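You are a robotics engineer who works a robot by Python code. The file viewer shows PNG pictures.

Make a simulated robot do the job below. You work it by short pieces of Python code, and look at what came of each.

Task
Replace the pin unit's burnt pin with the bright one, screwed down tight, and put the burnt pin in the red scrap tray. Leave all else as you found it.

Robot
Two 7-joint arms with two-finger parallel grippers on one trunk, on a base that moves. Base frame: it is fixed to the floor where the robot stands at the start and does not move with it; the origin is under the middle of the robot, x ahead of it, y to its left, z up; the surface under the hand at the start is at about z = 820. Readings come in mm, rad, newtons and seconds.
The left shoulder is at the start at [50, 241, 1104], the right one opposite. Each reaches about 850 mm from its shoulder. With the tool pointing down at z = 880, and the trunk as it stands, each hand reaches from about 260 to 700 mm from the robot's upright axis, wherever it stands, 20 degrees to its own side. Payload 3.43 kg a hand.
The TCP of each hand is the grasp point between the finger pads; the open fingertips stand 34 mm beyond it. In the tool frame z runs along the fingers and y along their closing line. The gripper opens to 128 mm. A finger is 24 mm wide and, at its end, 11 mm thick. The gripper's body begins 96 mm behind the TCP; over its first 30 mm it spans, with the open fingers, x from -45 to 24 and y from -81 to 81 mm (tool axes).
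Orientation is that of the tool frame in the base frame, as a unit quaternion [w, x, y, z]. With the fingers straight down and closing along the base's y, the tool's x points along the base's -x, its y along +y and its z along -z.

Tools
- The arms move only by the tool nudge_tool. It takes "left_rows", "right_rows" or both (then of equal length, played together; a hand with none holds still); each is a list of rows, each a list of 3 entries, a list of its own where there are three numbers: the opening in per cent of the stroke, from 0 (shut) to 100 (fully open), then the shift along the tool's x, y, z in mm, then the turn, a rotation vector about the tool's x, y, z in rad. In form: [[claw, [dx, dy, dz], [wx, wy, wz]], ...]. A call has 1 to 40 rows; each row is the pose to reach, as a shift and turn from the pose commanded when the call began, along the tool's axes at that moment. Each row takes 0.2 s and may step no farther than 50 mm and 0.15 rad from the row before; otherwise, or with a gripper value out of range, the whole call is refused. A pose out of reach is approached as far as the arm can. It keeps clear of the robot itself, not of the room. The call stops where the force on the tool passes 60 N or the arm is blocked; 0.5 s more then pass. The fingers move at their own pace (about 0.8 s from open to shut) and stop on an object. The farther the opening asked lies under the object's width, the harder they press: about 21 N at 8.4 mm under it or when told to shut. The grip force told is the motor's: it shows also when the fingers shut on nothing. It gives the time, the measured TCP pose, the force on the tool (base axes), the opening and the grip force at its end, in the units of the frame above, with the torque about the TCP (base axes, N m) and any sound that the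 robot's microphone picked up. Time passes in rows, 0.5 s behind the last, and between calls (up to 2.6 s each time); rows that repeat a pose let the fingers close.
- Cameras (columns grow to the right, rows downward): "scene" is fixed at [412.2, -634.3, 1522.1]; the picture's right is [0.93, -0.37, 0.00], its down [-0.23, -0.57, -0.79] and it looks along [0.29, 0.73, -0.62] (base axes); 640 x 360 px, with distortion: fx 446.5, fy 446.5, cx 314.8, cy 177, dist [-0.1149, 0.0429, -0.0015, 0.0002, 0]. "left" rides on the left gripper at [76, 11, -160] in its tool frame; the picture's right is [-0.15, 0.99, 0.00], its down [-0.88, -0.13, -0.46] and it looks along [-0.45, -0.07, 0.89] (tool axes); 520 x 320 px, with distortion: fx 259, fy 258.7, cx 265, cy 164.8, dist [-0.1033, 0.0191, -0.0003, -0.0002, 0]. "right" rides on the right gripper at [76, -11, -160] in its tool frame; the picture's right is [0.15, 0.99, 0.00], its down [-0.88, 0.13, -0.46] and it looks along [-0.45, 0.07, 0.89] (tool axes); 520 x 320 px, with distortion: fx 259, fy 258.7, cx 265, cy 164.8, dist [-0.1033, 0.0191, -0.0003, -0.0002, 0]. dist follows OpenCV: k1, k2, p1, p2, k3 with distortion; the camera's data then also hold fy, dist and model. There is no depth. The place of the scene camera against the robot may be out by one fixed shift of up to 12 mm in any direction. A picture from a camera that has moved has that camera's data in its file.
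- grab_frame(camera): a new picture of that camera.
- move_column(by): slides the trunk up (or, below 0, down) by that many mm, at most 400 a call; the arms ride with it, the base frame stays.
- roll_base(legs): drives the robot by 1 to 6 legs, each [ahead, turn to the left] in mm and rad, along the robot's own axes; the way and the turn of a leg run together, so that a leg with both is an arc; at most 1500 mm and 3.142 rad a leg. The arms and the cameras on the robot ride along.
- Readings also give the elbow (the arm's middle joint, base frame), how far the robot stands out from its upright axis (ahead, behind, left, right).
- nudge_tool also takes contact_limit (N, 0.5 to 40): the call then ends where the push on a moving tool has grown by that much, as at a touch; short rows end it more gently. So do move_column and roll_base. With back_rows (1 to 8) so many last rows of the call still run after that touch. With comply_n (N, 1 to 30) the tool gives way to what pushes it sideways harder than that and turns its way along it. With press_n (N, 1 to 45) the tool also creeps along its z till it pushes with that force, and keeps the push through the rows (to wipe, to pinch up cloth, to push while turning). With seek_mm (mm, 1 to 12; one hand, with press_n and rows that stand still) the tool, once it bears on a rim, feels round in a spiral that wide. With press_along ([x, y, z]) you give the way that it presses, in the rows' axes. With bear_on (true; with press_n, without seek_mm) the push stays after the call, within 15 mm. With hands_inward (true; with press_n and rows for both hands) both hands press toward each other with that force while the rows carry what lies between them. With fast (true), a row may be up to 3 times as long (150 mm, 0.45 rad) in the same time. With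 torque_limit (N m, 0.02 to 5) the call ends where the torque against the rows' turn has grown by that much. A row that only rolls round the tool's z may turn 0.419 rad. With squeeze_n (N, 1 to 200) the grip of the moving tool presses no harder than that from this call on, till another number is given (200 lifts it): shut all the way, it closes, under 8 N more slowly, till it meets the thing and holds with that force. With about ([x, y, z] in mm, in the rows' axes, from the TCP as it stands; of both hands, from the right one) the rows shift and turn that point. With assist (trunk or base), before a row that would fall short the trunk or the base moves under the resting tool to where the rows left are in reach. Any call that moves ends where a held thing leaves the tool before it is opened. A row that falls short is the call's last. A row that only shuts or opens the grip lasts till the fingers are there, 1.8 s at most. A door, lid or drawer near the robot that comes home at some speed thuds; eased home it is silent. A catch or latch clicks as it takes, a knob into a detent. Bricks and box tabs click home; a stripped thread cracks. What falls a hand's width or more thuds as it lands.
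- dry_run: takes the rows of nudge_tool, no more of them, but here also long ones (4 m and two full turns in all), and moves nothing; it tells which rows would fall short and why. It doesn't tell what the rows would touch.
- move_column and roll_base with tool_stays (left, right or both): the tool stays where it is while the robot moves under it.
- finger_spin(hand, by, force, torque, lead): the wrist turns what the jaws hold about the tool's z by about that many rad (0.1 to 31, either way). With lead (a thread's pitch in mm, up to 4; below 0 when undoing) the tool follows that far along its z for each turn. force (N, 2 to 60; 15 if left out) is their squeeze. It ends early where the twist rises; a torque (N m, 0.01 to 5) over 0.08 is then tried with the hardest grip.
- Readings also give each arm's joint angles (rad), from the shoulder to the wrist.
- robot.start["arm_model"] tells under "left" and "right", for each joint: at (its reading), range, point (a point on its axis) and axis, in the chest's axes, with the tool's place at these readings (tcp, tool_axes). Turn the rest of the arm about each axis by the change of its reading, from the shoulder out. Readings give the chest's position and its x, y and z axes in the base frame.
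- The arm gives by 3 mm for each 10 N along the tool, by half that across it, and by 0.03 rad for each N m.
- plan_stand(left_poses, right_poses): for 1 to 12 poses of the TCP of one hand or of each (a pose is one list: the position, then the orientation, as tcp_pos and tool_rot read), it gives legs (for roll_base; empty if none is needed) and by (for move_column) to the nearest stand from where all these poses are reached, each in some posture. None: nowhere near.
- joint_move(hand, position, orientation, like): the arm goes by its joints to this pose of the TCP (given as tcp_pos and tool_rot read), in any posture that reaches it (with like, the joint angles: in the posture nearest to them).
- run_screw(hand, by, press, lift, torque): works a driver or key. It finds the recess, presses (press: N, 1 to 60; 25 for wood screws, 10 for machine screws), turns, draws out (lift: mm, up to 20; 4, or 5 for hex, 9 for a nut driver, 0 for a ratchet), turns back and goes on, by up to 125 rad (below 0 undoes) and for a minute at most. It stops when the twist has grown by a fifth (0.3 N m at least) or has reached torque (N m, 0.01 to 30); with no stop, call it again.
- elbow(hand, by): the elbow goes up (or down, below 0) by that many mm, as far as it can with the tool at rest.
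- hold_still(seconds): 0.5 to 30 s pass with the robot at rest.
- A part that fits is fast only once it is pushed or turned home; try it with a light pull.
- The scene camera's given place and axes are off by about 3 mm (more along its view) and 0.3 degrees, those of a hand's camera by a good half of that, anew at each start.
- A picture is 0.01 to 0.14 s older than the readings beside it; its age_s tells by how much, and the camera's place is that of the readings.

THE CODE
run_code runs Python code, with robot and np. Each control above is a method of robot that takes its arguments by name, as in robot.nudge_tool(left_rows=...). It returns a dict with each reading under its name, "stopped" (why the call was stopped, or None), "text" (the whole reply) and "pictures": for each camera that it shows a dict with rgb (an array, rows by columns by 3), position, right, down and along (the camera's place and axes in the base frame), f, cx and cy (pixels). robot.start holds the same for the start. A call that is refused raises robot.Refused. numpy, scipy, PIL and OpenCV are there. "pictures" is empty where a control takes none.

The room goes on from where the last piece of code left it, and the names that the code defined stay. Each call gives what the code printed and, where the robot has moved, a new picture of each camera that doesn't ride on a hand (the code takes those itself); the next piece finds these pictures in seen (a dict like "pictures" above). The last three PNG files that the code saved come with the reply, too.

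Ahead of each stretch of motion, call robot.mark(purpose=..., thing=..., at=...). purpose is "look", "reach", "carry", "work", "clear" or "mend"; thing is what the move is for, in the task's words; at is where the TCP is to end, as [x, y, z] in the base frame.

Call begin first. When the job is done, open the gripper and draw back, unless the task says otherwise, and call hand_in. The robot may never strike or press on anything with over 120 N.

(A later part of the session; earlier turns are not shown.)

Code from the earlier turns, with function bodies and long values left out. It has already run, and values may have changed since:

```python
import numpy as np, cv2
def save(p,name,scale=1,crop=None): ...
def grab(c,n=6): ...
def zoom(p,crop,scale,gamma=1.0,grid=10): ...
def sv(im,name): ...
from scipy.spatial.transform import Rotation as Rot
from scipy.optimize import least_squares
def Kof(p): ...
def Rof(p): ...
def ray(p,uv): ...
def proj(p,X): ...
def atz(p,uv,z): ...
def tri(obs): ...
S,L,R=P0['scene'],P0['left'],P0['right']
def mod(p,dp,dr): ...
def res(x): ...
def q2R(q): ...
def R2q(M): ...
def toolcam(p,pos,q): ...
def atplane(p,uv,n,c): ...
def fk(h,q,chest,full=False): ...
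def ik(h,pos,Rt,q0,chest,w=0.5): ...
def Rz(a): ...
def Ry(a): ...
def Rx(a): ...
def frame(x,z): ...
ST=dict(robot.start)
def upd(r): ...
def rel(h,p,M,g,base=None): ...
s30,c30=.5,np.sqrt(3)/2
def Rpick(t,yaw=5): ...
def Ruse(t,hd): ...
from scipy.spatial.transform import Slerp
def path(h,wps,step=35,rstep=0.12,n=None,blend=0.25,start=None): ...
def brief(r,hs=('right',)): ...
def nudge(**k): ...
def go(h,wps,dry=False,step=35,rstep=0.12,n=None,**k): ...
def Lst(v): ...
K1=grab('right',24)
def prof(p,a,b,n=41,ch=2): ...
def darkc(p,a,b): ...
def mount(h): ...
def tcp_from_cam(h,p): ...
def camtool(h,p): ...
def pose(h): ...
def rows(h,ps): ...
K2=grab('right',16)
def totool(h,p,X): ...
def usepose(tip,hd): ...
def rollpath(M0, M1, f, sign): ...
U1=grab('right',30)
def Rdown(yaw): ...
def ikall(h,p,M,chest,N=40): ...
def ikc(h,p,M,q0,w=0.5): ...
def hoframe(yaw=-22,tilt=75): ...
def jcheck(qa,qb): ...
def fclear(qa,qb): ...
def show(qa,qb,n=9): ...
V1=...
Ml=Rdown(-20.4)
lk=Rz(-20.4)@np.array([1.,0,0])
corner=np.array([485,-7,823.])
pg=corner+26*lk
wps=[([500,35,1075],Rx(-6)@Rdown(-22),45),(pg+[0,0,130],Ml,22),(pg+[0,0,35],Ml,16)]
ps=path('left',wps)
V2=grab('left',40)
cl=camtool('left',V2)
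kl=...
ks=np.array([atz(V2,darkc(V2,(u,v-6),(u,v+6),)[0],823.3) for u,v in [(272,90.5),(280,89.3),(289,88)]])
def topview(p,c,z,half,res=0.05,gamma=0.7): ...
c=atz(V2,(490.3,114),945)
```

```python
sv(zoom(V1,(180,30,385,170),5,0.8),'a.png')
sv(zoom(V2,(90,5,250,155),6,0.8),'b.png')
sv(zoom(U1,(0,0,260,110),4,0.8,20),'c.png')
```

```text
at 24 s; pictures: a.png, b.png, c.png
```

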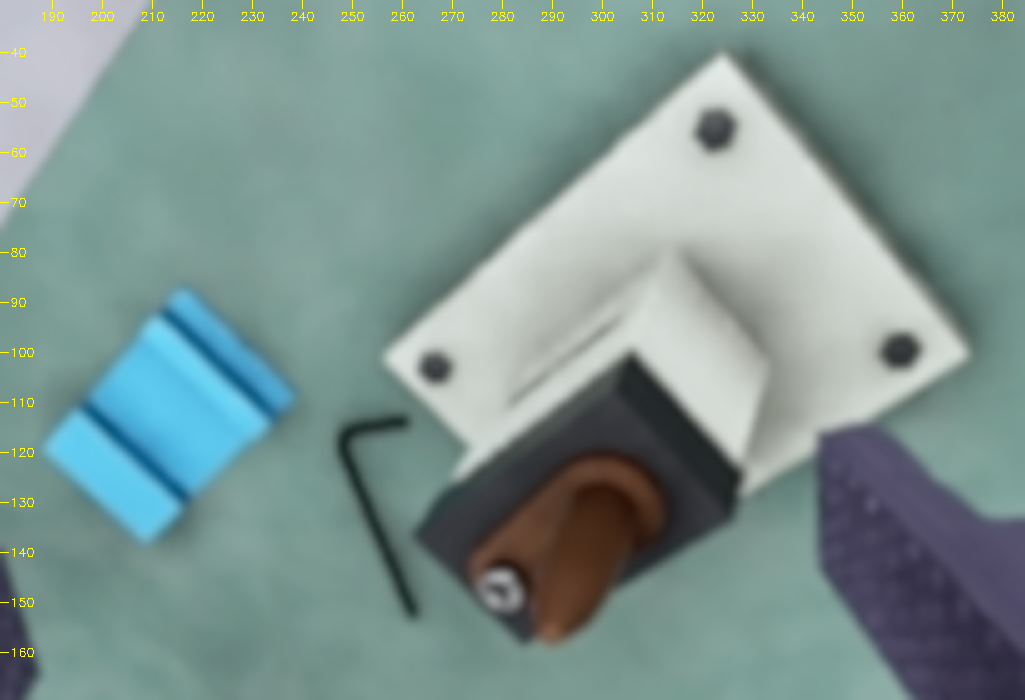

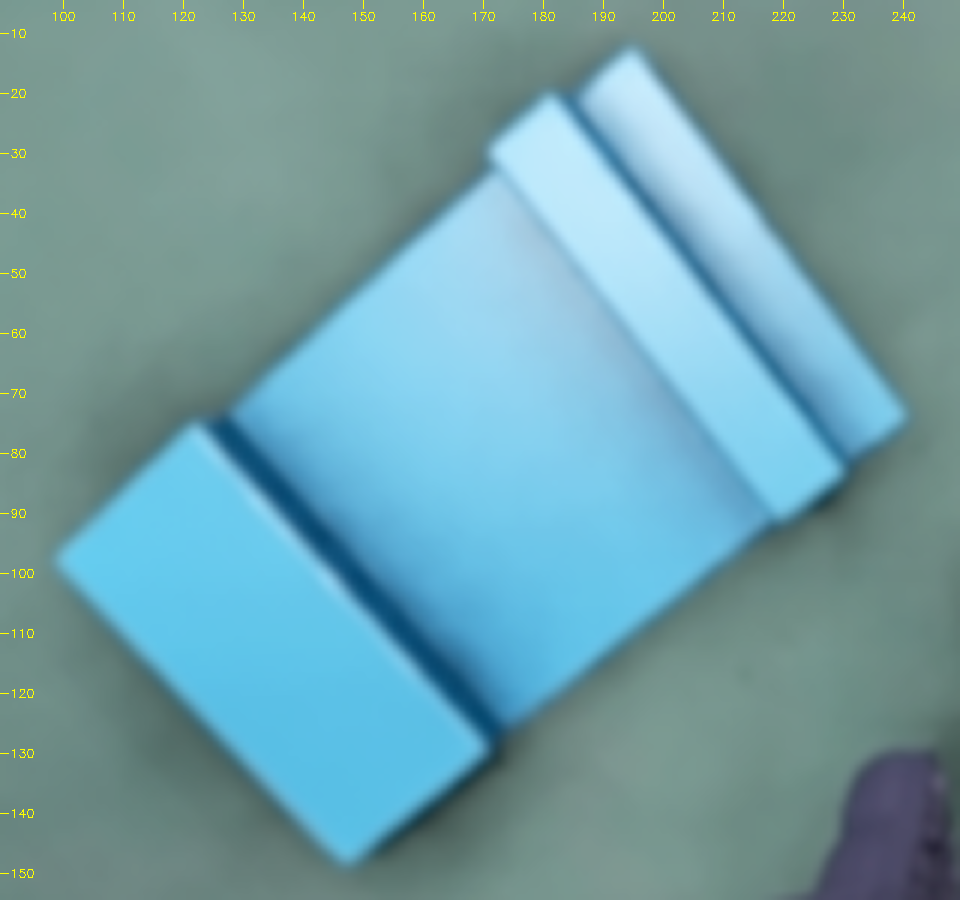

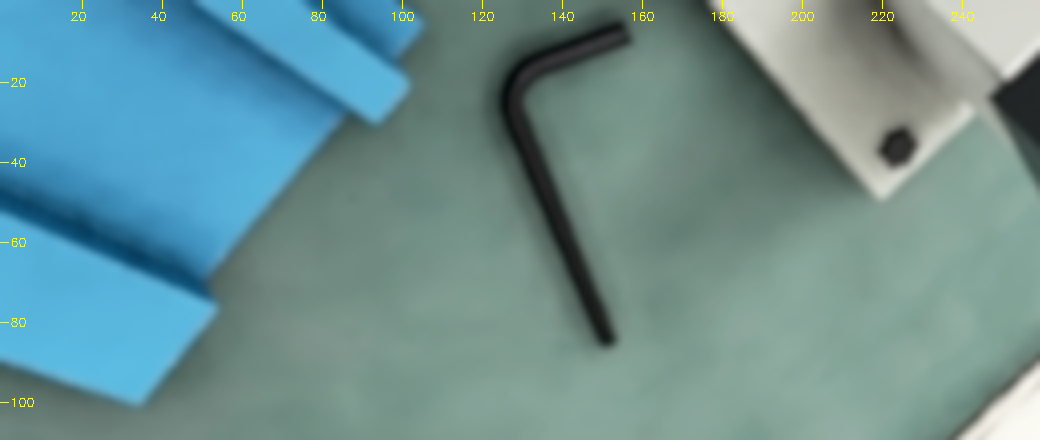

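```python
VIEW=dict(S=('scene',S),L=('left',L),R=('right',R),K1=('right',K1),K2=('right',K2),U1=('right',U1),V1=('left',V1),V2=('left',V2))
def blob(p,uv,r=5,dark=True):
    u,v=int(round(uv[0])),int(round(uv[1])); g=p['rgb'][v-r:v+r+1,u-r:u+r+1].astype(float).mean(2)
    if not dark: g=255-g
    e=np.r_[g[0],g[-1],g[:,0],g[:,-1]]; bg=np.median(e); w=np.clip((bg-g)/(bg-g.min())-0.3,0,0.4)
    Y,X=np.mgrid[v-r:v+r+1,u-r:u+r+1]; return ((X*w).sum()/w.sum(),(Y*w).sum()/w.sum())
OBS={
'screw':dict(S=(232.9,181.1),L=(164.6,226),R=(287.8,217.0),U1=(296.2,49.3),V1=(279.8,147.7),V2=(490.3,114)),
'boltNL':dict(S=(206.2,200.4),L=blob(L,(212.3,168.3)),V1=blob(V1,(322.7,55.7),7)),
'boltFL':dict(L=blob(L,(226.1,201.9),4),R=(331.8,200.3),V1=blob(V1,(359.8,99.7),6)),
'boltNR':dict(S=blob(S,(225,235.2)),R=blob(R,(263.8,155.1),6),V1=blob(V1,(266.7,103),5),V2=blob(V2,(326,54.5),12)),
'boltFR':dict(S=blob(S,(263,221.4),4),R=blob(R,(262.6,199.1),5),U1=blob(U1,(224,36.3),7),V2=blob(V2,(374.7,141),10)),
'sparetip':dict(S=(197,133.7),L=(301.9,185.6),R=(451,204.4)),
'sparehole':dict(S=(204.8,158.3),L=(279.3,175.8),R=(412,186.6)),
'rackA':dict(S=(245,299.5),K1=(227.8,35.3),K2=(217.7,43.5),L=(88,189),U1=(34.3,101.3),V1=(208.7,138.7),V2=(147.2,149.3)),
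'rackB':dict(S=(215,312),K1=(284,40.5),K2=(286,52),R=(155,103.3),V1=(188,119.3),V2=(98.2,97.7)),
'rackC':dict(K1=(226.3,69),K2=(215.7,84),U1=(54.3,76.5),V1=(216.3,131),V2=(171.7,129)),
'rackD':dict(S=(225.5,264),R=(219.7,140.8),U1=(102.3,21),V2=(230.7,83)),
'rackE':dict(S=(228.5,267.5),R=(211.5,140.6),U1=(93.5,31),V2=(219.7,92.3),K2=(213.5,146.5)),
'keytip':dict(S=(236,247),U1=(156.5,7.5),V1=(261.3,113.8),V2=(294,87.7)),
'keyend':dict(S=(278.3,259),U1=(151.5,85.5),V1=(262.2,152.7),V2=(270.7,183.0)),
'plateFR':dict(S=(272,223.5),R=(254.7,204.7),U1=(219.7,49.7),V2=(367.5,160.5)),
'plateNR':dict(S=(221.5,242.5),R=(254.7,146),V1=(256,101),V2=(300,49.5)),
'blockFR':dict(S=(247.5,188),U1=(277,68),V1=(284.5,158.7),V2=(448.7,163.3)),
}
FING=[('left',(343.5,116),(12,64,34),1),('left',(344,143),(-12,64,34),-1),('left',(180,140),(12,-64,34),1),('left',(187,164.5),(-12,-64,34),-1),('left',(245.7,130),(12,-10.4,34),1),('left',(273.6,126),(12,10.4,34),1),
('right',(185,114),(12,-64,34),1),('right',(184.7,141),(-12,-64,34),-1),('right',(346.5,137),(12,64,34),1),('right',(339,161),(-12,64,34),-1)]
def corr(cam,p,c):
    if cam=='scene': return mod(p,c[:3],c[3:])
    Rc=Rof(p); return mod(p,Rc@c[:3],Rc@c[3:])
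def bundle(OBS,VIEW,sig=0.45):
    names=list(OBS); X0=np.array([tri([(VIEW[v][1],uv) for v,uv in OBS[k].items()])[0] for k in names])
    ct={'left':camtool('left',L),'right':camtool('right',R)}
    def res(x,rep=False):
        C=dict(scene=x[0:6],left=x[6:12],right=x[12:18]); X=x[20:].reshape(-1,3); r=[]
        V={v:corr(cam,p,C[cam]) for v,(cam,p) in VIEW.items()}
        for k,Xk in zip(names,X):
            e={v:proj(V[v],Xk)-uv for v,uv in OBS[k].items()}
            for v in e: r+=list(e[v]/sig)
            if rep: print(k,Xk,{v:np.round(a,1).tolist() for v,a in e.items()})
        for h,uv,P,sx in FING:
            P=np.array(P,float)+[-sx*x[18],np.sign(P[1])*x[19],0]
            e=proj(corr(h,ct[h],C[h]),P)-uv; r+=list(e/0.7)
            if rep: print(h,e,end=' ')
        r+=list(x[0:3]/7)+list(x[3:6]/0.004)+list(x[6:9]/1.5)+list(x[9:12]/0.003)+list(x[12:15]/1.5)+list(x[15:18]/0.003)+list(x[18:20]/1.5)
        return np.array(r)
    sol=least_squares(res,np.r_[np.zeros(20),X0.ravel()],x_scale='jac',loss='soft_l1'); x=sol.x; res(x,True)
    print();print(x[:18].reshape(6,3)*np.array([1,1000]*3)[:,None],x[18:20],sol.cost)
    return dict(scene=x[0:6],left=x[6:12],right=x[12:18]),dict(zip(names,x[20:].reshape(-1,3)))
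CAL,PT=bundle(OBS,VIEW)
```

```text
screw [519.57  97.86 944.06] {'S': [0.1, -0.0], 'L': [0.0, 0.1], 'R': [-0.0, 0.0], 'U1': [0.0, -0.8], 'V1': [-0.6, -0.2], 'V2': [0.0, 0.2]}
boltNL [464.06 186.69 836.54] {'S': [0.3, -0.1], 'L': [0.2, 0.0], 'V1': [-0.2, -0.1]}
boltFL [553.14 197.2  836.4 ] {'L': [0.2, -0.1], 'R': [-0.1, 0.1], 'V1': [-0.1, -0.0]}
boltNR [479.49  57.4  834.92] {'S': [-0.2, 0.0], 'R': [-0.1, 0.4], 'V1': [0.0, -0.2], 'V2': [-0.1, 0.0]}
boltFR [566.68  68.07 837.12] {'S': [-0.6, -0.1], 'R': [-0.0, -0.1], 'U1': [-0.3, -0.3], 'V2': [0.2, 0.6]}
sparetip [486.   365.13 912.37] {'S': [0.1, -0.2], 'L': [-0.0, -0.1], 'R': [-0.1, -0.0]}
sparehole [490.45 324.96 858.71] {'S': [0.1, 0.2], 'L': [-0.1, 0.2], 'R': [0.2, -0.1]}
rackA [ 475.55 -119.98  833.68] {'S': [0.2, -0.0], 'K1': [0.0, 1.3], 'K2': [0.0, -0.1], 'L': [0.2, -0.2], 'U1': [-0.2, 0.2], 'V1': [0.1, -0.3], 'V2': [-0.1, 0.4]}
rackB [ 415.25 -127.39  832.79] {'S': [-0.3, 0.6], 'K1': [-0.5, 2.0], 'K2': [0.3, -0.2], 'R': [-0.3, 0.4], 'V1': [0.0, -0.1], 'V2': [-0.0, 0.1]}
rackC [471.78 -87.84 833.29] {'K1': [-0.1, 1.2], 'K2': [0.5, -0.1], 'U1': [-0.0, -0.1], 'V1': [-0.1, 0.3], 'V2': [-0.1, 1.2]}
rackD [462.75 -19.72 834.93] {'S': [0.5, -0.8], 'R': [-0.3, -0.5], 'U1': [0.2, -0.5], 'V2': [-0.2, 0.2]}
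rackE [464.66 -31.69 834.62] {'S': [-0.1, -0.3], 'R': [0.7, -0.2], 'U1': [0.2, -0.1], 'V2': [-0.2, 0.0], 'K2': [-0.0, -0.4]}
keytip [493.33  24.45 824.56] {'S': [-0.1, 0.7], 'U1': [-0.1, -0.0], 'V1': [-0.6, 0.1], 'V2': [0.4, 0.1]}
keyend [567.86 -38.58 823.94] {'S': [0.1, -0.1], 'U1': [-0.1, -0.3], 'V1': [-0.1, 0.1], 'V2': [-0.0, 0.1]}
plateFR [584.66  55.97 834.4 ] {'S': [-0.1, 0.2], 'R': [0.5, 0.1], 'U1': [0.1, -0.0], 'V2': [-0.2, 0.1]}
plateNR [466.58  41.19 833.53] {'S': [-0.2, 0.3], 'R': [0.7, 0.9], 'V1': [0.2, 0.2], 'V2': [-0.3, -0.1]}
blockFR [546.49  81.   930.79] {'S': [0.6, -0.3], 'U1': [0.2, -0.6], 'V1': [-0.4, 0.1], 'V2': [-0.1, 0.1]}
left [ 0.58 -2.05] left [ 0.48 -3.39] left [ 0.59 -3.04] left [ 0.87 -3.87] left [ 0.18 -2.62] left [ 1.79 -2.78] right [-0.19  1.82] right [-0.16 -0.11] right [-1.1   1.03] right [-0.57  0.23] 
[[-4.12 -7.66  4.76]
 [-0.04  2.54 -1.81]
 [ 2.13  1.39  1.02]
 [ 0.69 -0.93 -0.86]
 [ 0.09  0.31 -3.01]
 [-1.78 -0.04  2.38]] [1.24 1.27] 63.0710744416272
at 24 s; pictures: none, as the robot has not moved
```

```python
def bundle(OBS,VIEW,sig=0.45,rep=True):
    names=list(OBS); vs=[v for v in VIEW if VIEW[v][0]!='scene']; nv=len(vs)
    X0=np.array([tri([(VIEW[v][1],uv) for v,uv in OBS[k].items()])[0] for k in names])
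    ct={'left':camtool('left',L),'right':camtool('right',R)}
    def views(x):
        C=dict(scene=x[0:6],left=x[6:12],right=x[12:18]); D=dict(zip(vs,x[20:20+6*nv].reshape(-1,6)))
        return C,D,{v:corr(cam,p,C[cam]+D.get(v,0)) for v,(cam,p) in VIEW.items()}
    def res(x,rep=False):
        C,D,V=views(x); X=x[20+6*nv:].reshape(-1,3); r=[]
        for k,Xk in zip(names,X):
            e={v:proj(V[v],Xk)-uv for v,uv in OBS[k].items()}
            for v in e: r+=list(e[v]/sig)
            if rep: print(k,Xk,'max err',round(max(np.abs(a).max() for a in e.values()),1))
        for h,uv,P,sx in FING:
            P=np.array(P,float)+[-sx*x[18],np.sign(P[1])*x[19],0]
            e=proj(corr(h,ct[h],C[h]),P)-uv; r+=list(e/0.7)
            if rep: print(h,e,end=' ')
        for v in vs: r+=list(D[v][:3]/0.8)+list(D[v][3:]/0.002)
        r+=list(x[0:3]/7)+list(x[3:6]/0.004)+list(x[6:9]/1.5)+list(x[9:12]/0.003)+list(x[12:15]/1.5)+list(x[15:18]/0.003)+list(x[18:20]/1.5)
        return np.array(r)
    sol=least_squares(res,np.r_[np.zeros(20+6*nv),X0.ravel()],x_scale='jac',max_nfev=15); x=sol.x; res(x,rep)
    C,D,V=views(x)
    print();print(x[:18].reshape(6,3)*np.array([1,1000]*3)[:,None],x[18:20],sol.cost)
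    for v in D: print(v,D[v][:3],D[v][3:]*1000)
    return C,dict(zip(names,x[20+6*nv:].reshape(-1,3))),V
CAL,PT,VC=bundle(OBS,VIEW)
```

```text
screw [519.47  98.17 942.9 ] max err 0.5
boltNL [463.91 186.77 835.31] max err 0.1
boltFL [552.67 197.43 835.78] max err 0.1
boltNR [479.59  57.56 834.04] max err 0.3
boltFR [567.29  68.73 835.14] max err 0.3
sparetip [486.19 365.88 910.32] max err 0.2
sparehole [490.66 325.63 856.72] max err 0.2
rackA [ 475.58 -119.02  833.22] max err 0.4
rackB [ 415.66 -126.53  832.32] max err 0.4
rackC [471.59 -86.94 833.  ] max err 0.6
rackD [463.02 -19.44 833.77] max err 0.7
rackE [464.83 -31.33 833.69] max err 0.5
keytip [493.46  24.74 823.43] max err 0.7
keyend [567.96 -38.18 823.03] max err 0.2
plateFR [585.18  56.5  832.73] max err 0.4
plateNR [466.67  41.3  832.48] max err 0.7
blockFR [546.32  81.28 929.75] max err 0.5
left [-0.13  0.31] left [-0.22 -0.07] left [-0.03 -0.7 ] left [ 0.61 -0.63] left [-0.1  -0.31] left [ 0.78 -0.36] right [-0.1   0.41] right [-0.14 -0.22] right [-0.2   0.13] right [-0.09  0.5 ] 
[[-3.63 -5.17  3.5 ]
 [-1.45  2.73 -1.76]
 [ 2.05 -1.29  1.69]
 [-0.86  1.4  -0.03]
 [-0.23  0.7  -0.93]
 [-0.94  0.16  0.4 ]] [0.81 0.92] 35.72216673766249
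L [-0.19  0.39 -0.05] [-1.27 -0.64 -0.61]
R [ 0.26 -0.09 -0.13] [ 0.24  0.97 -0.06]
K1 [0.04 0.67 0.5 ] [-1.2   0.13  0.28]
K2 [ 0.29 -0.32  0.2 ] [0.43 0.41 0.16]
U1 [ 0.17 -1.39 -0.98] [ 1.86 -0.29 -0.34]
V1 [-0.5   0.43  0.15] [-1.37 -0.74  0.09]
V2 [-0.21  1.65  0.18] [-1.44  0.11 -0.67]
at 24 s; pictures: none, as the robot has not moved
```

```python
def cam(h,n=12):
    p=grab(h,n); return corr(h,p,CAL[h]),p
CT={h:corr(h,camtool(h,L),CAL[h]) for h in ('left','right')}
pV,MV=tcp_from_cam('left',V2); zt=pV[2]-823.3
kl=np.array([atplane(CT['left'],darkc(V2,(u-6,v),(u+6,v),)[0],[0,0,1],zt) for u,v in [(259.3,108),(261,120),(263.5,135),(266,152),(268.3,168),(270,178)]]); print(kl)
ks=np.array([atplane(CT['left'],darkc(V2,(u,v-6),(u,v+6),)[0],[0,0,1],zt) for u,v in [(272,90.5),(280,89.3),(289,88)]]); print(ks)
dx=ks[:,0].mean()-26.5; dy=kl[:,1].mean(); print(dx,dy)
robot.mark(purpose='mend',thing='hex key',at=Lst(pV+MV@[dx,dy,37]))
rw=[[14,[dx*.5,dy*.5,6],[0,0,0]],[13,[dx,dy,14],[0,0,0]],[13,[dx,dy,22],[0,0,0]],[13,[dx,dy,29],[0,0,0]]]+[[13,[dx,dy,z],[0,0,0]] for z in (32,33.5,34.5,35.5,36.3,37.1,37.9,38.7,39.5,40.3,41)]
r=nudge(left_rows=rw,contact_limit=3)
V3=grab('left',12); print(tcp_from_cam('left',V3)[0]); sv(zoom(V3,(210,60,340,210),6,0.55),'a.png')
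```

```text
[[ 18.    -0.2   67.64]
 [  6.87  -0.36  67.64]
 [ -7.73  -0.19  67.64]
 [-25.18  -0.32  67.64]
 [-42.68  -0.28  67.64]
 [-54.17  -0.49  67.64]]
[[31.4  13.08 67.64]
 [31.49 20.02 67.64]
 [31.41 27.79 67.64]]
4.934096329051698 -0.3073904639040685
t 27.9 stopped: stopped in row 13 (left hand): the force on the tool changed by as much as was asked; the commanded pose now lies on the row's line, as far along as the tool got
left [505.8, -16.2, 853.4] [0.004, 0.176, 0.984, 0.001] F [0.6, -0.2, 0.6] T [-0.01, -0.01, -0.04] w 16.9 gf 0.2 q [1.637, 0.077, -1.73, 1.222, -1.461, 1.447, -2.365]
left joints allow a turn about the tool's z of: [0.524, -5.411] | chest position: [-0.2, 0.2, 1105.7] | stopped in row 13 (left hand): the force on the tool changed by as much as was asked; the commanded pose now lies on the row's line, as far along as the tool got
[505.99 -14.81 852.41]
at 28 s; pictures: scene, a.png
```

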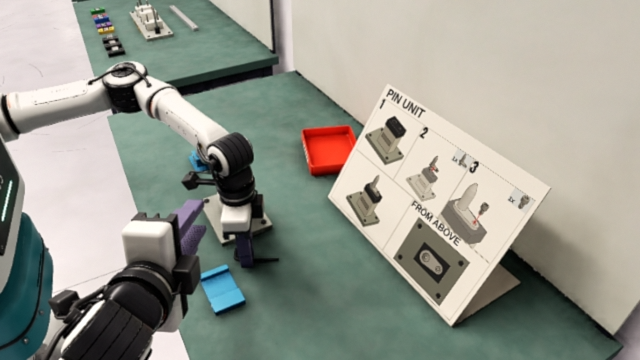

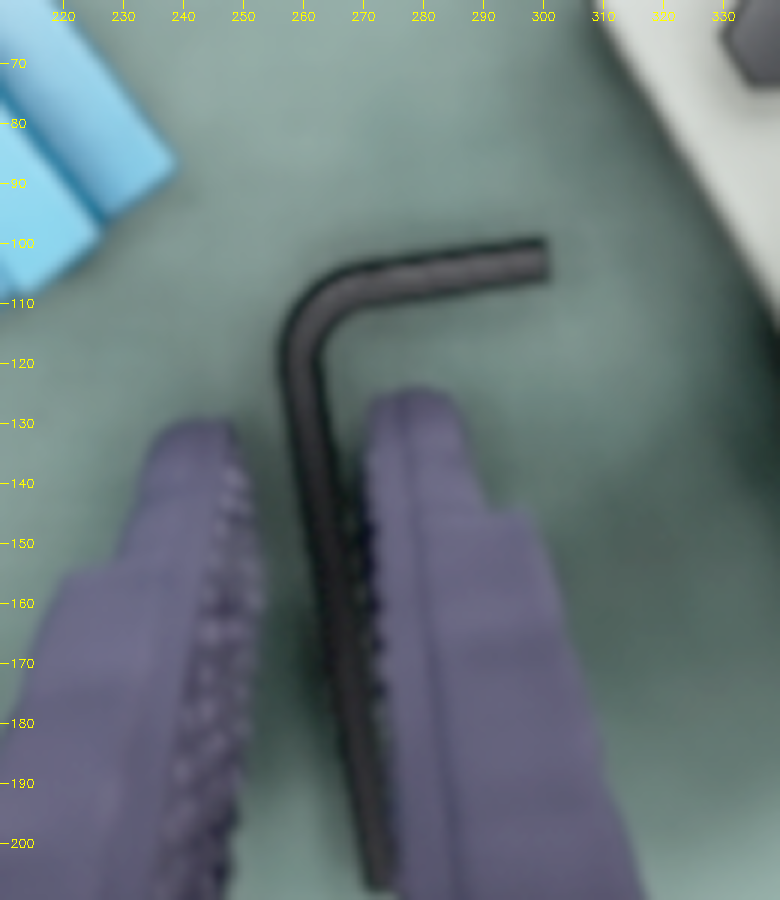

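```python
def keyL(p,z=31):
    out=[]
    for a,b in [((254,121),(267,121)),((262,195),(274.5,195))]: out.append(atplane(CT['left'],darkc(p,a,b)[0],[0,0,1],z))
    for a,b in [((275,99),(276,113)),((295,96),(296,110))]: out.append(atplane(CT['left'],darkc(p,a,b)[0],[0,0,1],z))
    return np.array(out)
print(keyL(V3))
robot.mark(purpose='mend',thing='hex key',at=[506,-15,861])
z0=[0,0,0]
nudge(left_rows=[[8,[0,0.4,0.3],z0],[4,[0,0.6,0.3],z0],[0,[0,0.6,0.3],z0],[0,[0,0.6,0.3],z0],[0,[0,0.6,0.3],z0]])
V4=grab('left',8)
print(keyL(V4))
if ST['left_grip_width']>4:
    nudge(left_rows=[[0,[0,0,-2],z0],[0,[0,0,-5],z0],[0,[0,0,-8],z0]])
V5=grab('left',8)
sv(np.hstack([zoom(V4,(225,80,320,210),6,0.55),zoom(V5,(225,80,320,210),6,0.55)]),'a.png')
```

```text
[[ 17.45   0.99  31.  ]
 [-50.03  -0.67  31.  ]
 [ 26.86  14.14  31.  ]
 [ 27.05  29.    31.  ]]
t 35.1 stopped: None
left [506.2, -15.7, 853.8] [0.004, 0.176, 0.984, 0.001] F [-0.7, 0.4, -0.3] T [-0.02, 0.01, -0.02] w 7.0 gf 3.7 q [1.637, 0.08, -1.73, 1.223, -1.463, 1.445, -2.365]
left joints allow a turn about the tool's z of: [0.524, -5.411] | chest position: [-0.2, 0.2, 1105.7]
[[ 17.56   0.21  31.  ]
 [-49.55  -3.94  31.  ]
 [ 27.    14.15  31.  ]
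 [ 27.28  29.01  31.  ]]
t 36.2 stopped: None
left [506.8, -14.8, 861.6] [0.004, 0.176, 0.984, 0.001] F [0.1, 0.0, -1.0] T [-0.03, 0.02, 0.01] w 7.0 gf 3.1 q [1.648, 0.08, -1.723, 1.223, -1.454, 1.457, -2.365]
left joints allow a turn about the tool's z of: [0.524, -5.411] | chest position: [-0.2, 0.2, 1105.7]
at 36 s; pictures: scene, a.png
```

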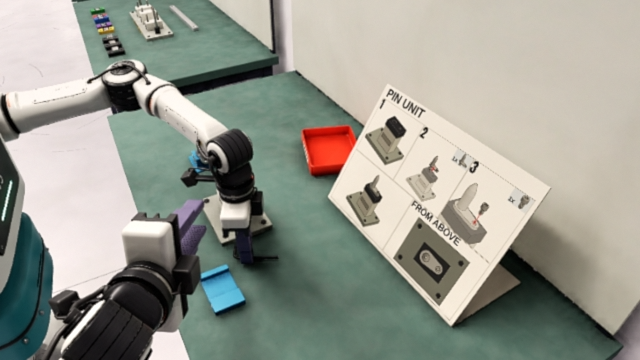

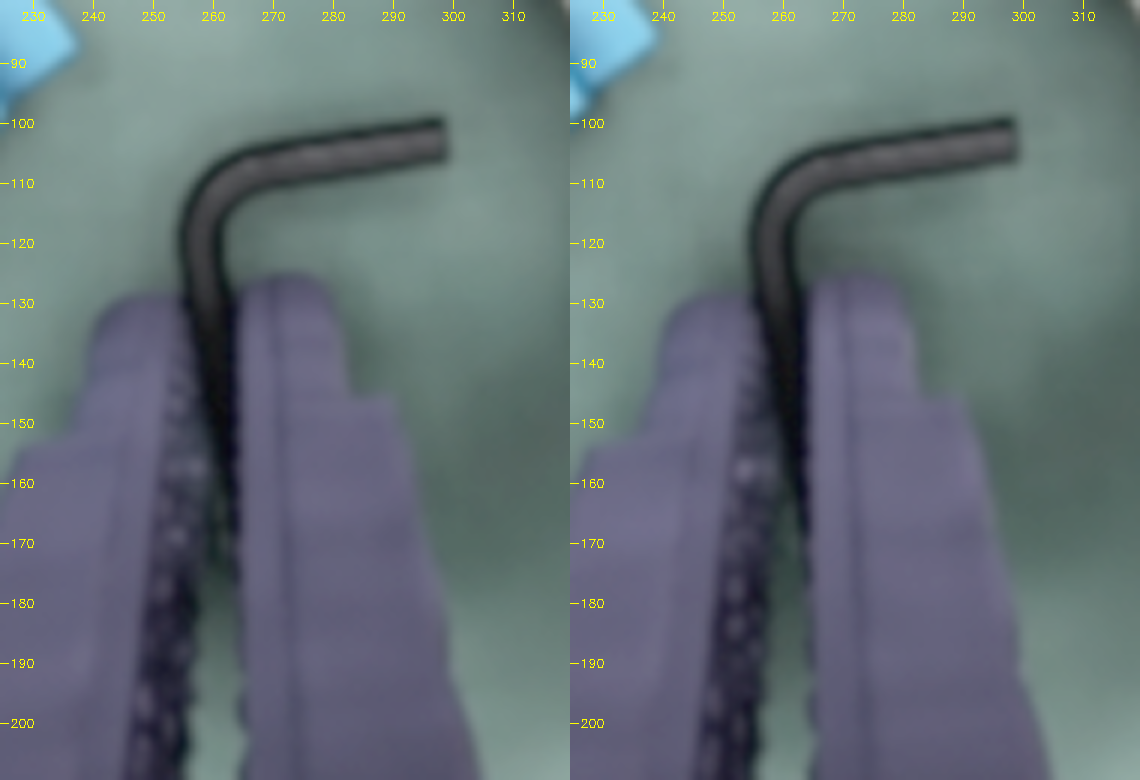

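```python
robot.mark(purpose='mend',thing='hex key',at=[506,-15,865])
r=nudge(left_rows=[[0,[0,0,-1],z0],[0,[0,0,-2],z0],[0,[0,0,-3],z0],[0,[0,0,-4],z0]],squeeze_n=200)
print(r['text'])
V6=grab('left',8); print(keyL(V6))
sv(np.hstack([zoom(V5,(225,80,320,210),6,0.55),zoom(V6,(225,80,320,210),6,0.55)]),'a.png')
```

```text
t 37.2 stopped: None
left [505.9, -13.6, 865.7] [0.004, 0.176, 0.984, 0.001] F [-0.2, 0.8, -0.7] T [-0.03, -0.01, 0.01] w 7.0 gf 3.0 q [1.655, 0.082, -1.717, 1.225, -1.45, 1.464, -2.365]
left joints allow a turn about the tool's z of: [0.524, -5.411] | chest position: [-0.2, 0.2, 1105.7]
time_s: 37.2
left_tcp_pos: [505.9, -13.6, 865.7]
left_tool_rot: [0.004, 0.176, 0.984, 0.001]
left_wrist_force: [-0.2, 0.8, -0.7]
left_wrist_torque: [-0.03, -0.01, 0.01]
left_grip_width: 7.0
left_gripper_force: 3.0
left_joint angles: [1.655, 0.082, -1.717, 1.225, -1.45, 1.464, -2.365]
left_elbow: [358.4, 244.8, 1128.8]
right_tcp_pos: [409.6, -174.0, 1099.2]
right_tool_rot: [0.128, 0.176, 0.789, 0.575]
right_wrist_force: [-0.2, 0.4, 0.8]
right_wrist_torque: [0.03, -0.01, -0.03]
right_grip_width: 28.1
right_gripper_force: 0.1
right_joint angles: [1.241, 1.541, -0.991, 2.229, -0.724, 0.67, -2.295]
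right_elbow: [78.3, -549.8, 1106.8]
left joints allow a turn about the tool's z of: [0.524, -5.411]
trunk travel left (down, up): [-278.0, 123.0]
robot x, y, heading: [-1.4, 3.7, -0.004]
stands out: [553.0, 280.0, 311.0, 613.0]
chest position: [-0.2, 0.2, 1105.7]
chest axes: [[1.0, 0.0, 0.0], [0.0, 1.0, 0.0], [0.0, 0.0, 1.0]]
[[ 17.47   0.8   31.  ]
 [-49.49  -4.35  31.  ]
 [ 27.13  14.15  31.  ]
 [ 27.37  29.01  31.  ]]
at 37 s; pictures: scene, a.png
```

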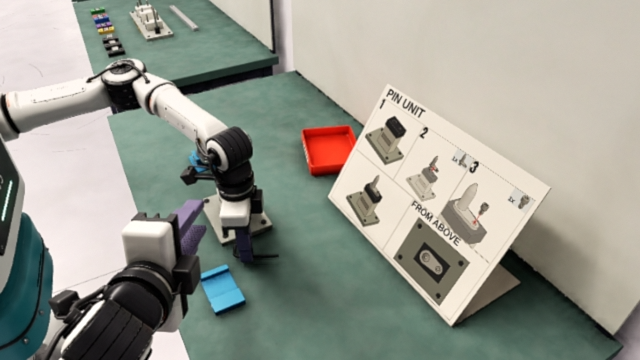

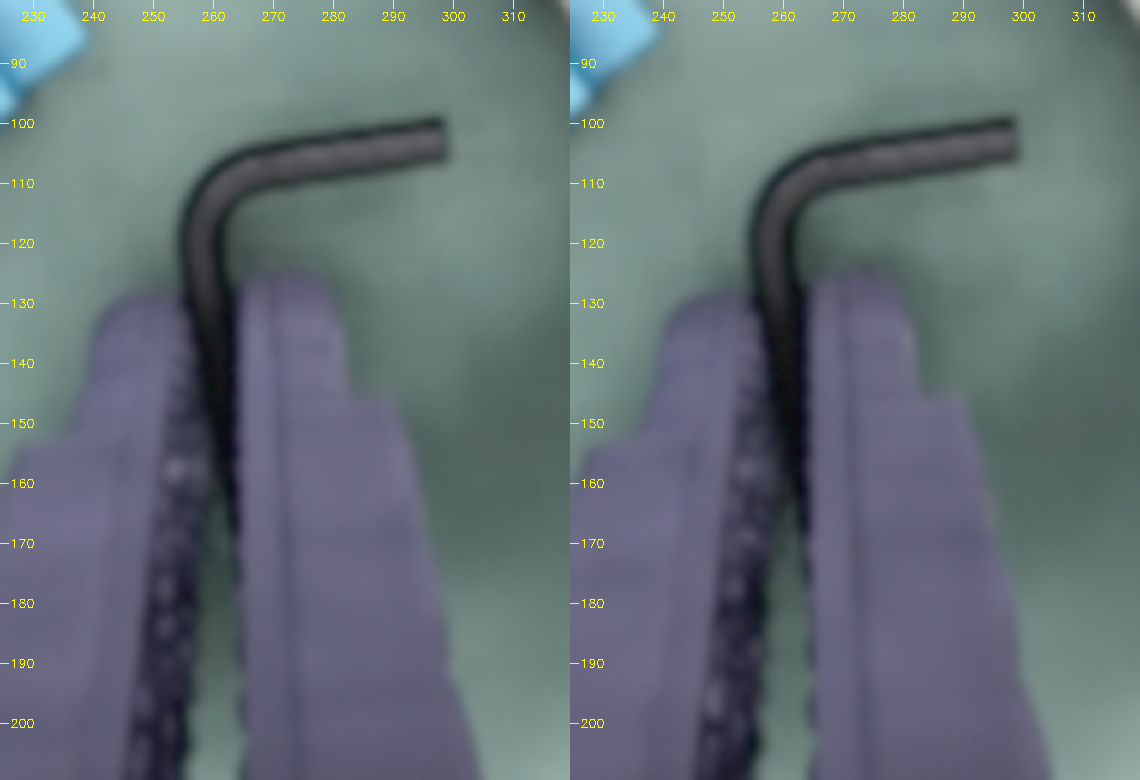

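```python
r=nudge(left_rows=[[3,z0,z0]],squeeze_n=200)
r=nudge(left_rows=[[0,z0,z0]])
V6=grab('left',8); print(keyL(V6))
sv(np.hstack([zoom(V5,(225,80,320,210),6,0.55),zoom(V6,(225,80,320,210),6,0.55)]),'a.png')
```

```text
t 38.2 stopped: None
left [506.0, -13.5, 865.6] [0.004, 0.176, 0.984, 0.001] F [0.4, -1.0, 0.1] T [0.01, -0.02, 0.01] w 6.8 gf 7.9 q [1.655, 0.082, -1.717, 1.225, -1.45, 1.464, -2.365]
left joints allow a turn about the tool's z of: [0.524, -5.411] | chest position: [-0.2, 0.2, 1105.7]
t 39.0 stopped: None
left [505.9, -13.5, 865.5] [0.004, 0.176, 0.984, 0.001] F [0.1, 0.0, -1.0] T [-0.03, 0.01, 0.0] w 6.4 gf 20.8 q [1.655, 0.082, -1.717, 1.225, -1.45, 1.464, -2.365]
left joints allow a turn about the tool's z of: [0.524, -5.411] | chest position: [-0.2, 0.2, 1105.7]
[[ 17.45   0.95  31.  ]
 [-49.71  -2.83  31.  ]
 [ 27.1   14.15  31.  ]
 [ 27.38  29.01  31.  ]]
at 39 s; pictures: scene, a.png
```

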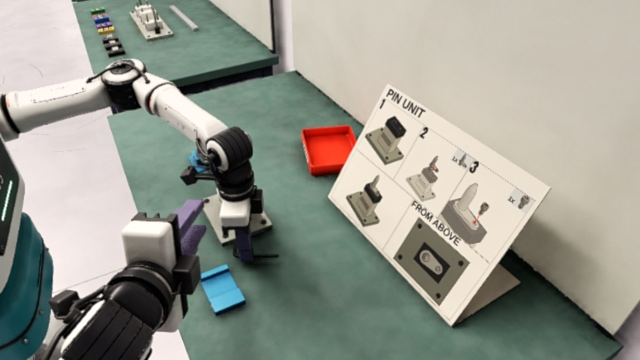

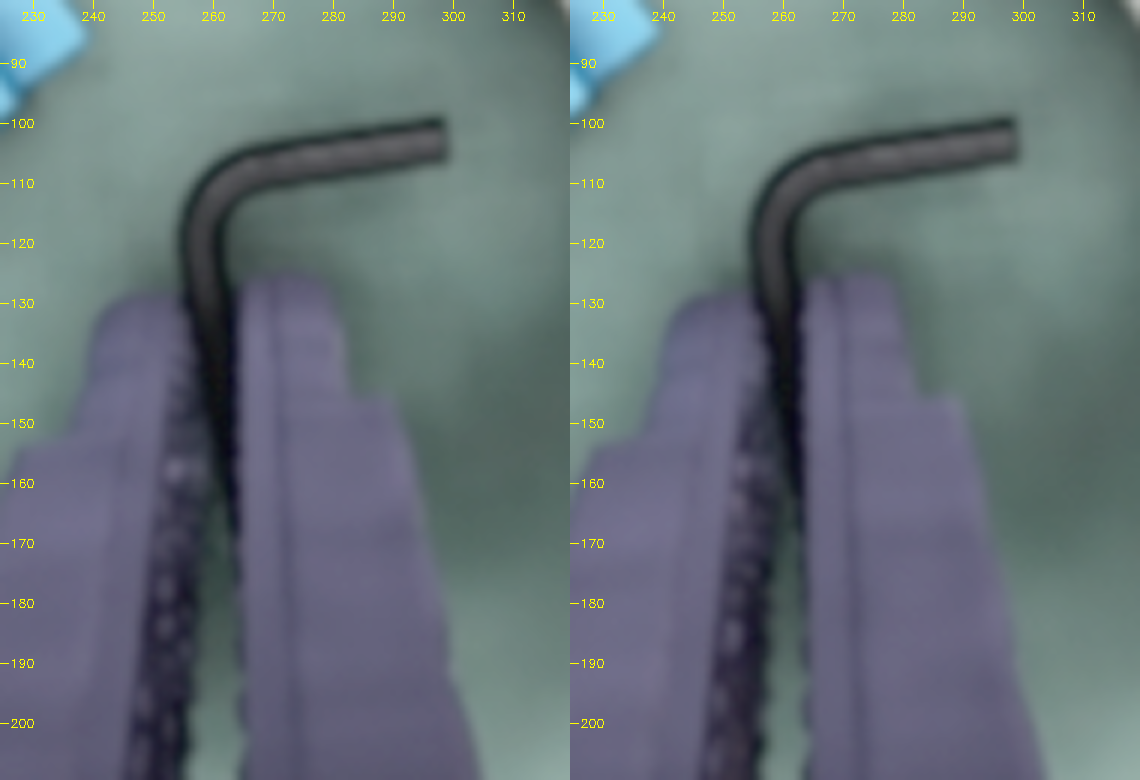

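```python
def handpts(g=10):
    P=[[x,y,z] for x in (-45,-10,24) for y in (-81,-40,0,40,81) for z in (-96,-126)]
    P+=[[60*np.cos(a),60*np.sin(a),z] for a in np.arange(0,6.28,.5) for z in (-150,-190,-240,-280)]
    P+=[[76+x,y,-160+z] for x in (-20,22) for y in (-35,35) for z in (-25,12)]
    P+=[[x,s*(g*.64+t),z] for x in (-12,12) for s in (-1,1) for t,z in ((0,34),(11,34),(11,0),(16,-10),(16,-50),(16,-90))]
    return np.array(P,float)
def clear_unit(p,M,g=10,pin=True):
    W=p+handpts(g)@M.T
    d1=np.linalg.norm(np.c_[W[:,0]-515,W[:,1]-138,np.maximum(W[:,2]-992,0)],axis=1)-9
    Q=(W-[517,119,0])@Rz(7); d2=np.linalg.norm(np.c_[np.maximum(abs(Q[:,0])-25,0),np.maximum(abs(Q[:,1])-43,0),np.maximum(Q[:,2]-944,0)],axis=1)
    return round(min(d1.min() if pin else 1e9,d2.min(),W[:,2].min()-820))
l,s,n=hoframe(-25,76); HC=np.array([438,-58,1050.])
MA=frame(-l,-n); pA=HC-31*MA[:,2]
MB=frame(-l,.5*s+c30*n); pB=HC+30.8*l-17*MB[:,2]
pc,Mc=pose('left'); sl=Slerp([0,1],Rot.from_matrix([Mc,MA]))
wps=[(pc+[-4,-2,45],sl(.03).as_matrix(),0),(np.array([470,-25,995]),sl(.4).as_matrix(),0),(pA,MA,0)]
ps=path('left',wps,step=22,rstep=0.1); print(len(ps),[clear_unit(p,M) for p,M,g in ps])
go('left',wps,step=22,rstep=0.1,dry=True)
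print(pA,pB,pose('right')[0])
```

```text
18 [16, 29, 49, 57, 56, 56, 58, 59, 57, 56, 55, 54, 50, 45, 40, 36, 35, 34]
18 every row is in reach
[ 450.71  -30.74 1057.5 ] [ 459.01  -85.83 1054.69] [ 410.74 -172.57 1099.46]
at 39 s; pictures: scene
```

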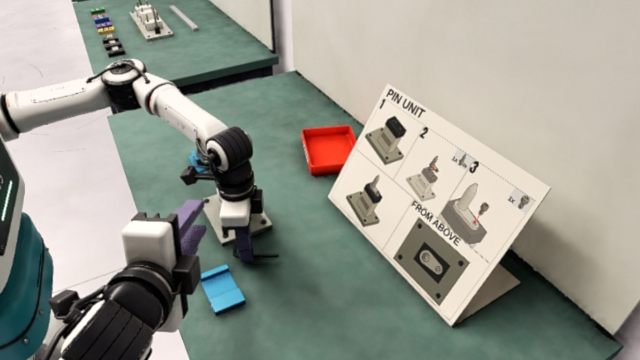

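```python
robot.mark(purpose='mend',thing='hex key',at=Lst(pA))
go('left',wps,step=22,rstep=0.1)
H1=grab('left',12); H2=grab('right',12)
print(keyL(H1))
sv(zoom(H1,(190,60,330,210),6,0.6),'a.png'); save(H2,'b.png',2)
```

```text
t 43.0 stopped: None
left [451.9, -29.5, 1058.1] [-0.133, 0.17, 0.769, -0.602] F [0.3, -0.2, -0.8] T [-0.01, -0.03, 0.0] w 6.4 gf 21.0 q [1.281, 0.459, -1.061, 1.339, -0.686, 1.34, -2.772]
left joints allow a turn about the tool's z of: [0.349, -6.283] | chest position: [-0.3, 0.2, 1106.2]
[[ 17.62  -0.17  31.  ]
 [-49.77  -2.4   31.  ]
 [ 27.08  14.15  31.  ]
 [ 27.19  29.01  31.  ]]
at 43 s; pictures: scene, a.png, b.png
```

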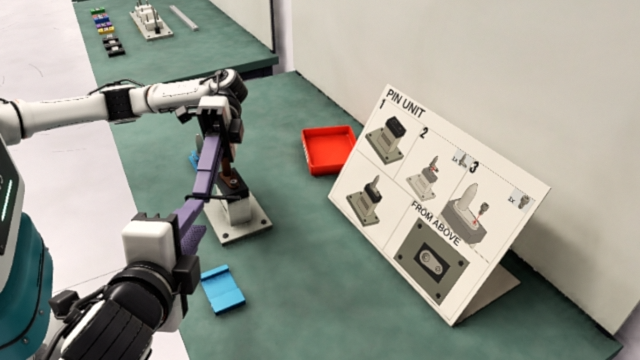

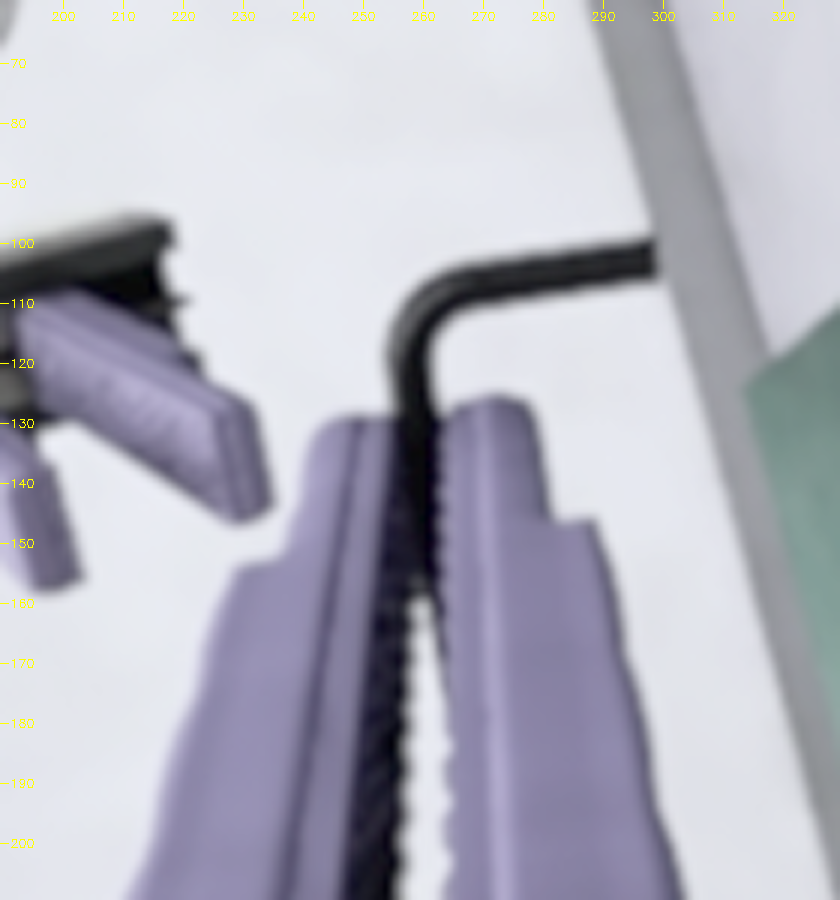

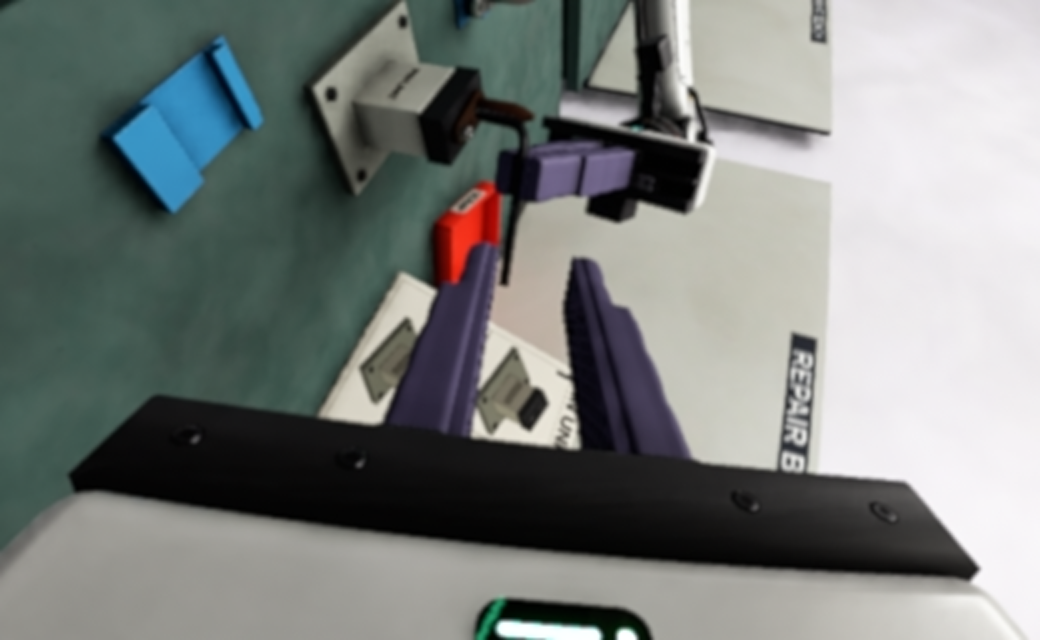

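```python
pLh,MLh=tcp_from_cam('left',H1); pRh,MRh=tcp_from_cam('right',H2)
H2c=corr('right',H2,CAL['right'])
KA=np.array([[27.2,33,31],[27.2,12,31],[15,0.2,31],[-13,0.2,31],[-40,0.2,31],[-64.6,0.2,31]])
W=pLh+KA@MLh.T; uv=proj(H2c,W); print(uv)
cr=(225,45,300,155); im=zoom(H2,cr,9,0.6)
for u in uv: cv2.circle(im,(int((u[0]-cr[0]+.5)*9),int((u[1]-cr[1]+.5)*9)),4,(0,255,0),-1)
sv(im,'a.png')
l=-MLh[:,0]; s=MLh[:,1]; n=-MLh[:,2]
MB=frame(-l,.5*s+c30*n); pB=pLh+MLh@[27.2-58,0.2,31]-17*MB[:,2]
print(MRh.T@(pB-pRh),Rot.from_matrix(MRh.T@MB).as_rotvec())
wps=[(pB-45*MB[:,2],MB,20),(pB,MB,16)]
go('right',wps,step=20,dry=True)
```

```text
[[237.16  56.99]
 [252.72  60.25]
 [260.32  73.98]
 [256.83  99.64]
 [253.72 122.65]
 [251.11 142.18]]
[ -8.84 -11.18 109.02] [-0.03  0.   -0.  ]
9 every row is in reach
at 43 s; pictures: scene, a.png
```

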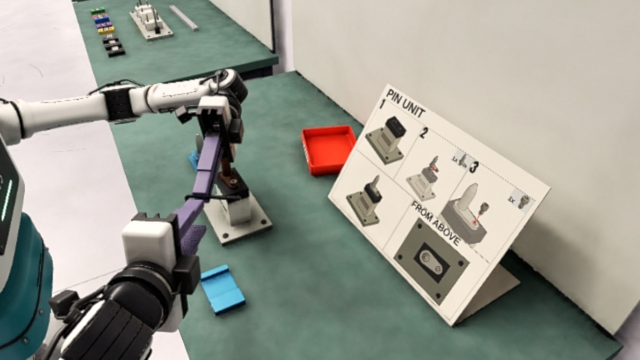

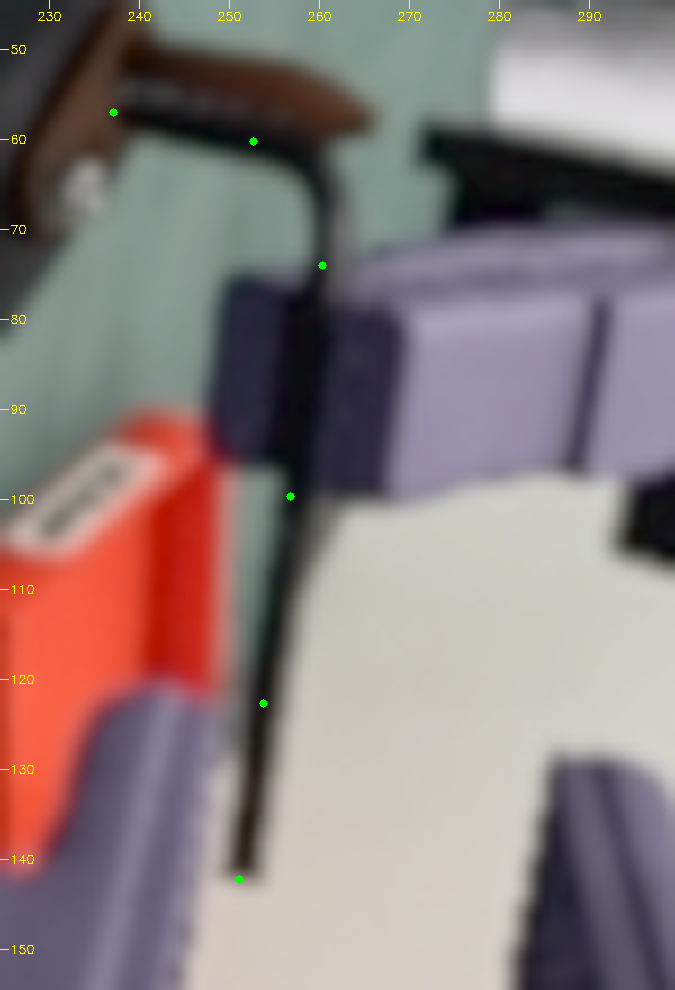

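```python
pB=pB+0.8*MB[:,1]
wps=[(pB-45*MB[:,2],MB,20),(pB,MB,14)]
robot.mark(purpose='mend',thing='hex key',at=Lst(pB))
go('right',wps,step=20)
H3=grab('right',12); print(tcp_from_cam('right',H3)[0],pB)
KB=np.array([[58,-33*c30,17+33*s30],[58,-12*c30,17+6],[45,0,17],[15,0,17],[-15,0,17],[-33.8,0,17]])
uv=proj(CT['right'],KB)
cr=(210,35,320,200); im=zoom(H3,cr,6,0.6)
for u in uv: cv2.circle(im,(int((u[0]-cr[0]+.5)*6),int((u[1]-cr[1]+.5)*6)),3,(0,255,0),-1)
sv(im,'a.png')
```

```text
t 45.6 stopped: None
right [462.7, -86.8, 1055.6] [0.131, 0.173, 0.779, 0.589] F [-0.1, -0.4, 0.8] T [0.02, 0.01, 0.02] w 19.0 gf 0.0 q [1.25, 1.194, -1.159, 2.175, -1.216, 0.468, -1.97]
right joints allow a turn about the tool's z of: [6.283, -1.047] | chest position: [-0.2, 0.2, 1106.2]
[ 460.63  -85.66 1055.79] [ 461.19  -85.47 1055.79]
at 46 s; pictures: scene, a.png
```

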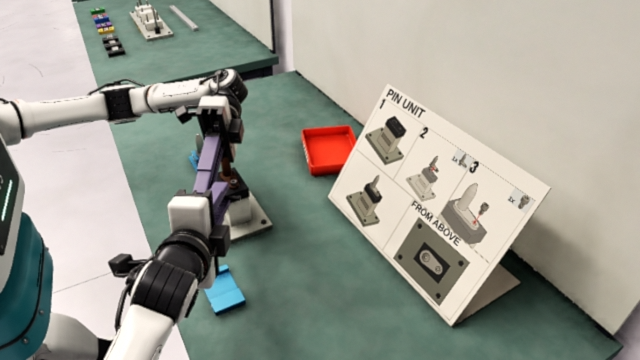

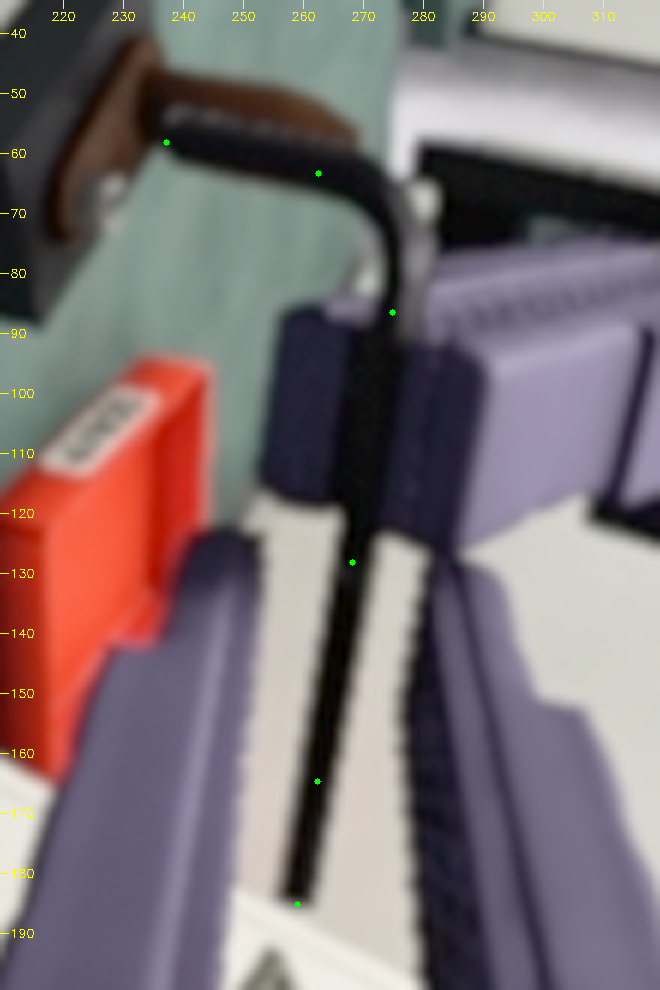

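```python
robot.mark(purpose='mend',thing='hex key',at=Lst(pB))
r=nudge(right_rows=[[0,z0,z0],[0,z0,z0]]); print(r['left_wrist_force'],r['left_grip_width'],r['left_gripper_force'])
H4=grab('right',12); H5=grab('left',12)
im=zoom(H4,cr,6,0.6)
for u in uv: cv2.circle(im,(int((u[0]-cr[0]+.5)*6),int((u[1]-cr[1]+.5)*6)),3,(0,255,0),-1)
sv(im,'a.png'); print(keyL(H5))
```

```text
t 46.3 stopped: None
right [462.7, -86.9, 1055.6] [0.13, 0.174, 0.779, 0.589] F [0.3, -0.1, 0.7] T [0.04, 0.02, 0.02] w 5.4 gf 20.7 q [1.25, 1.194, -1.159, 2.175, -1.216, 0.468, -1.97]
right joints allow a turn about the tool's z of: [6.283, -1.047] | chest position: [-0.2, 0.2, 1106.2]
[-0.8, -0.1, -0.4] 6.4 20.6
[[ 17.61  -0.13  31.  ]
 [-49.7   -2.88  31.  ]
 [ 27.08  14.15  31.  ]
 [ 27.19  29.01  31.  ]]
at 46 s; pictures: scene, a.png
```

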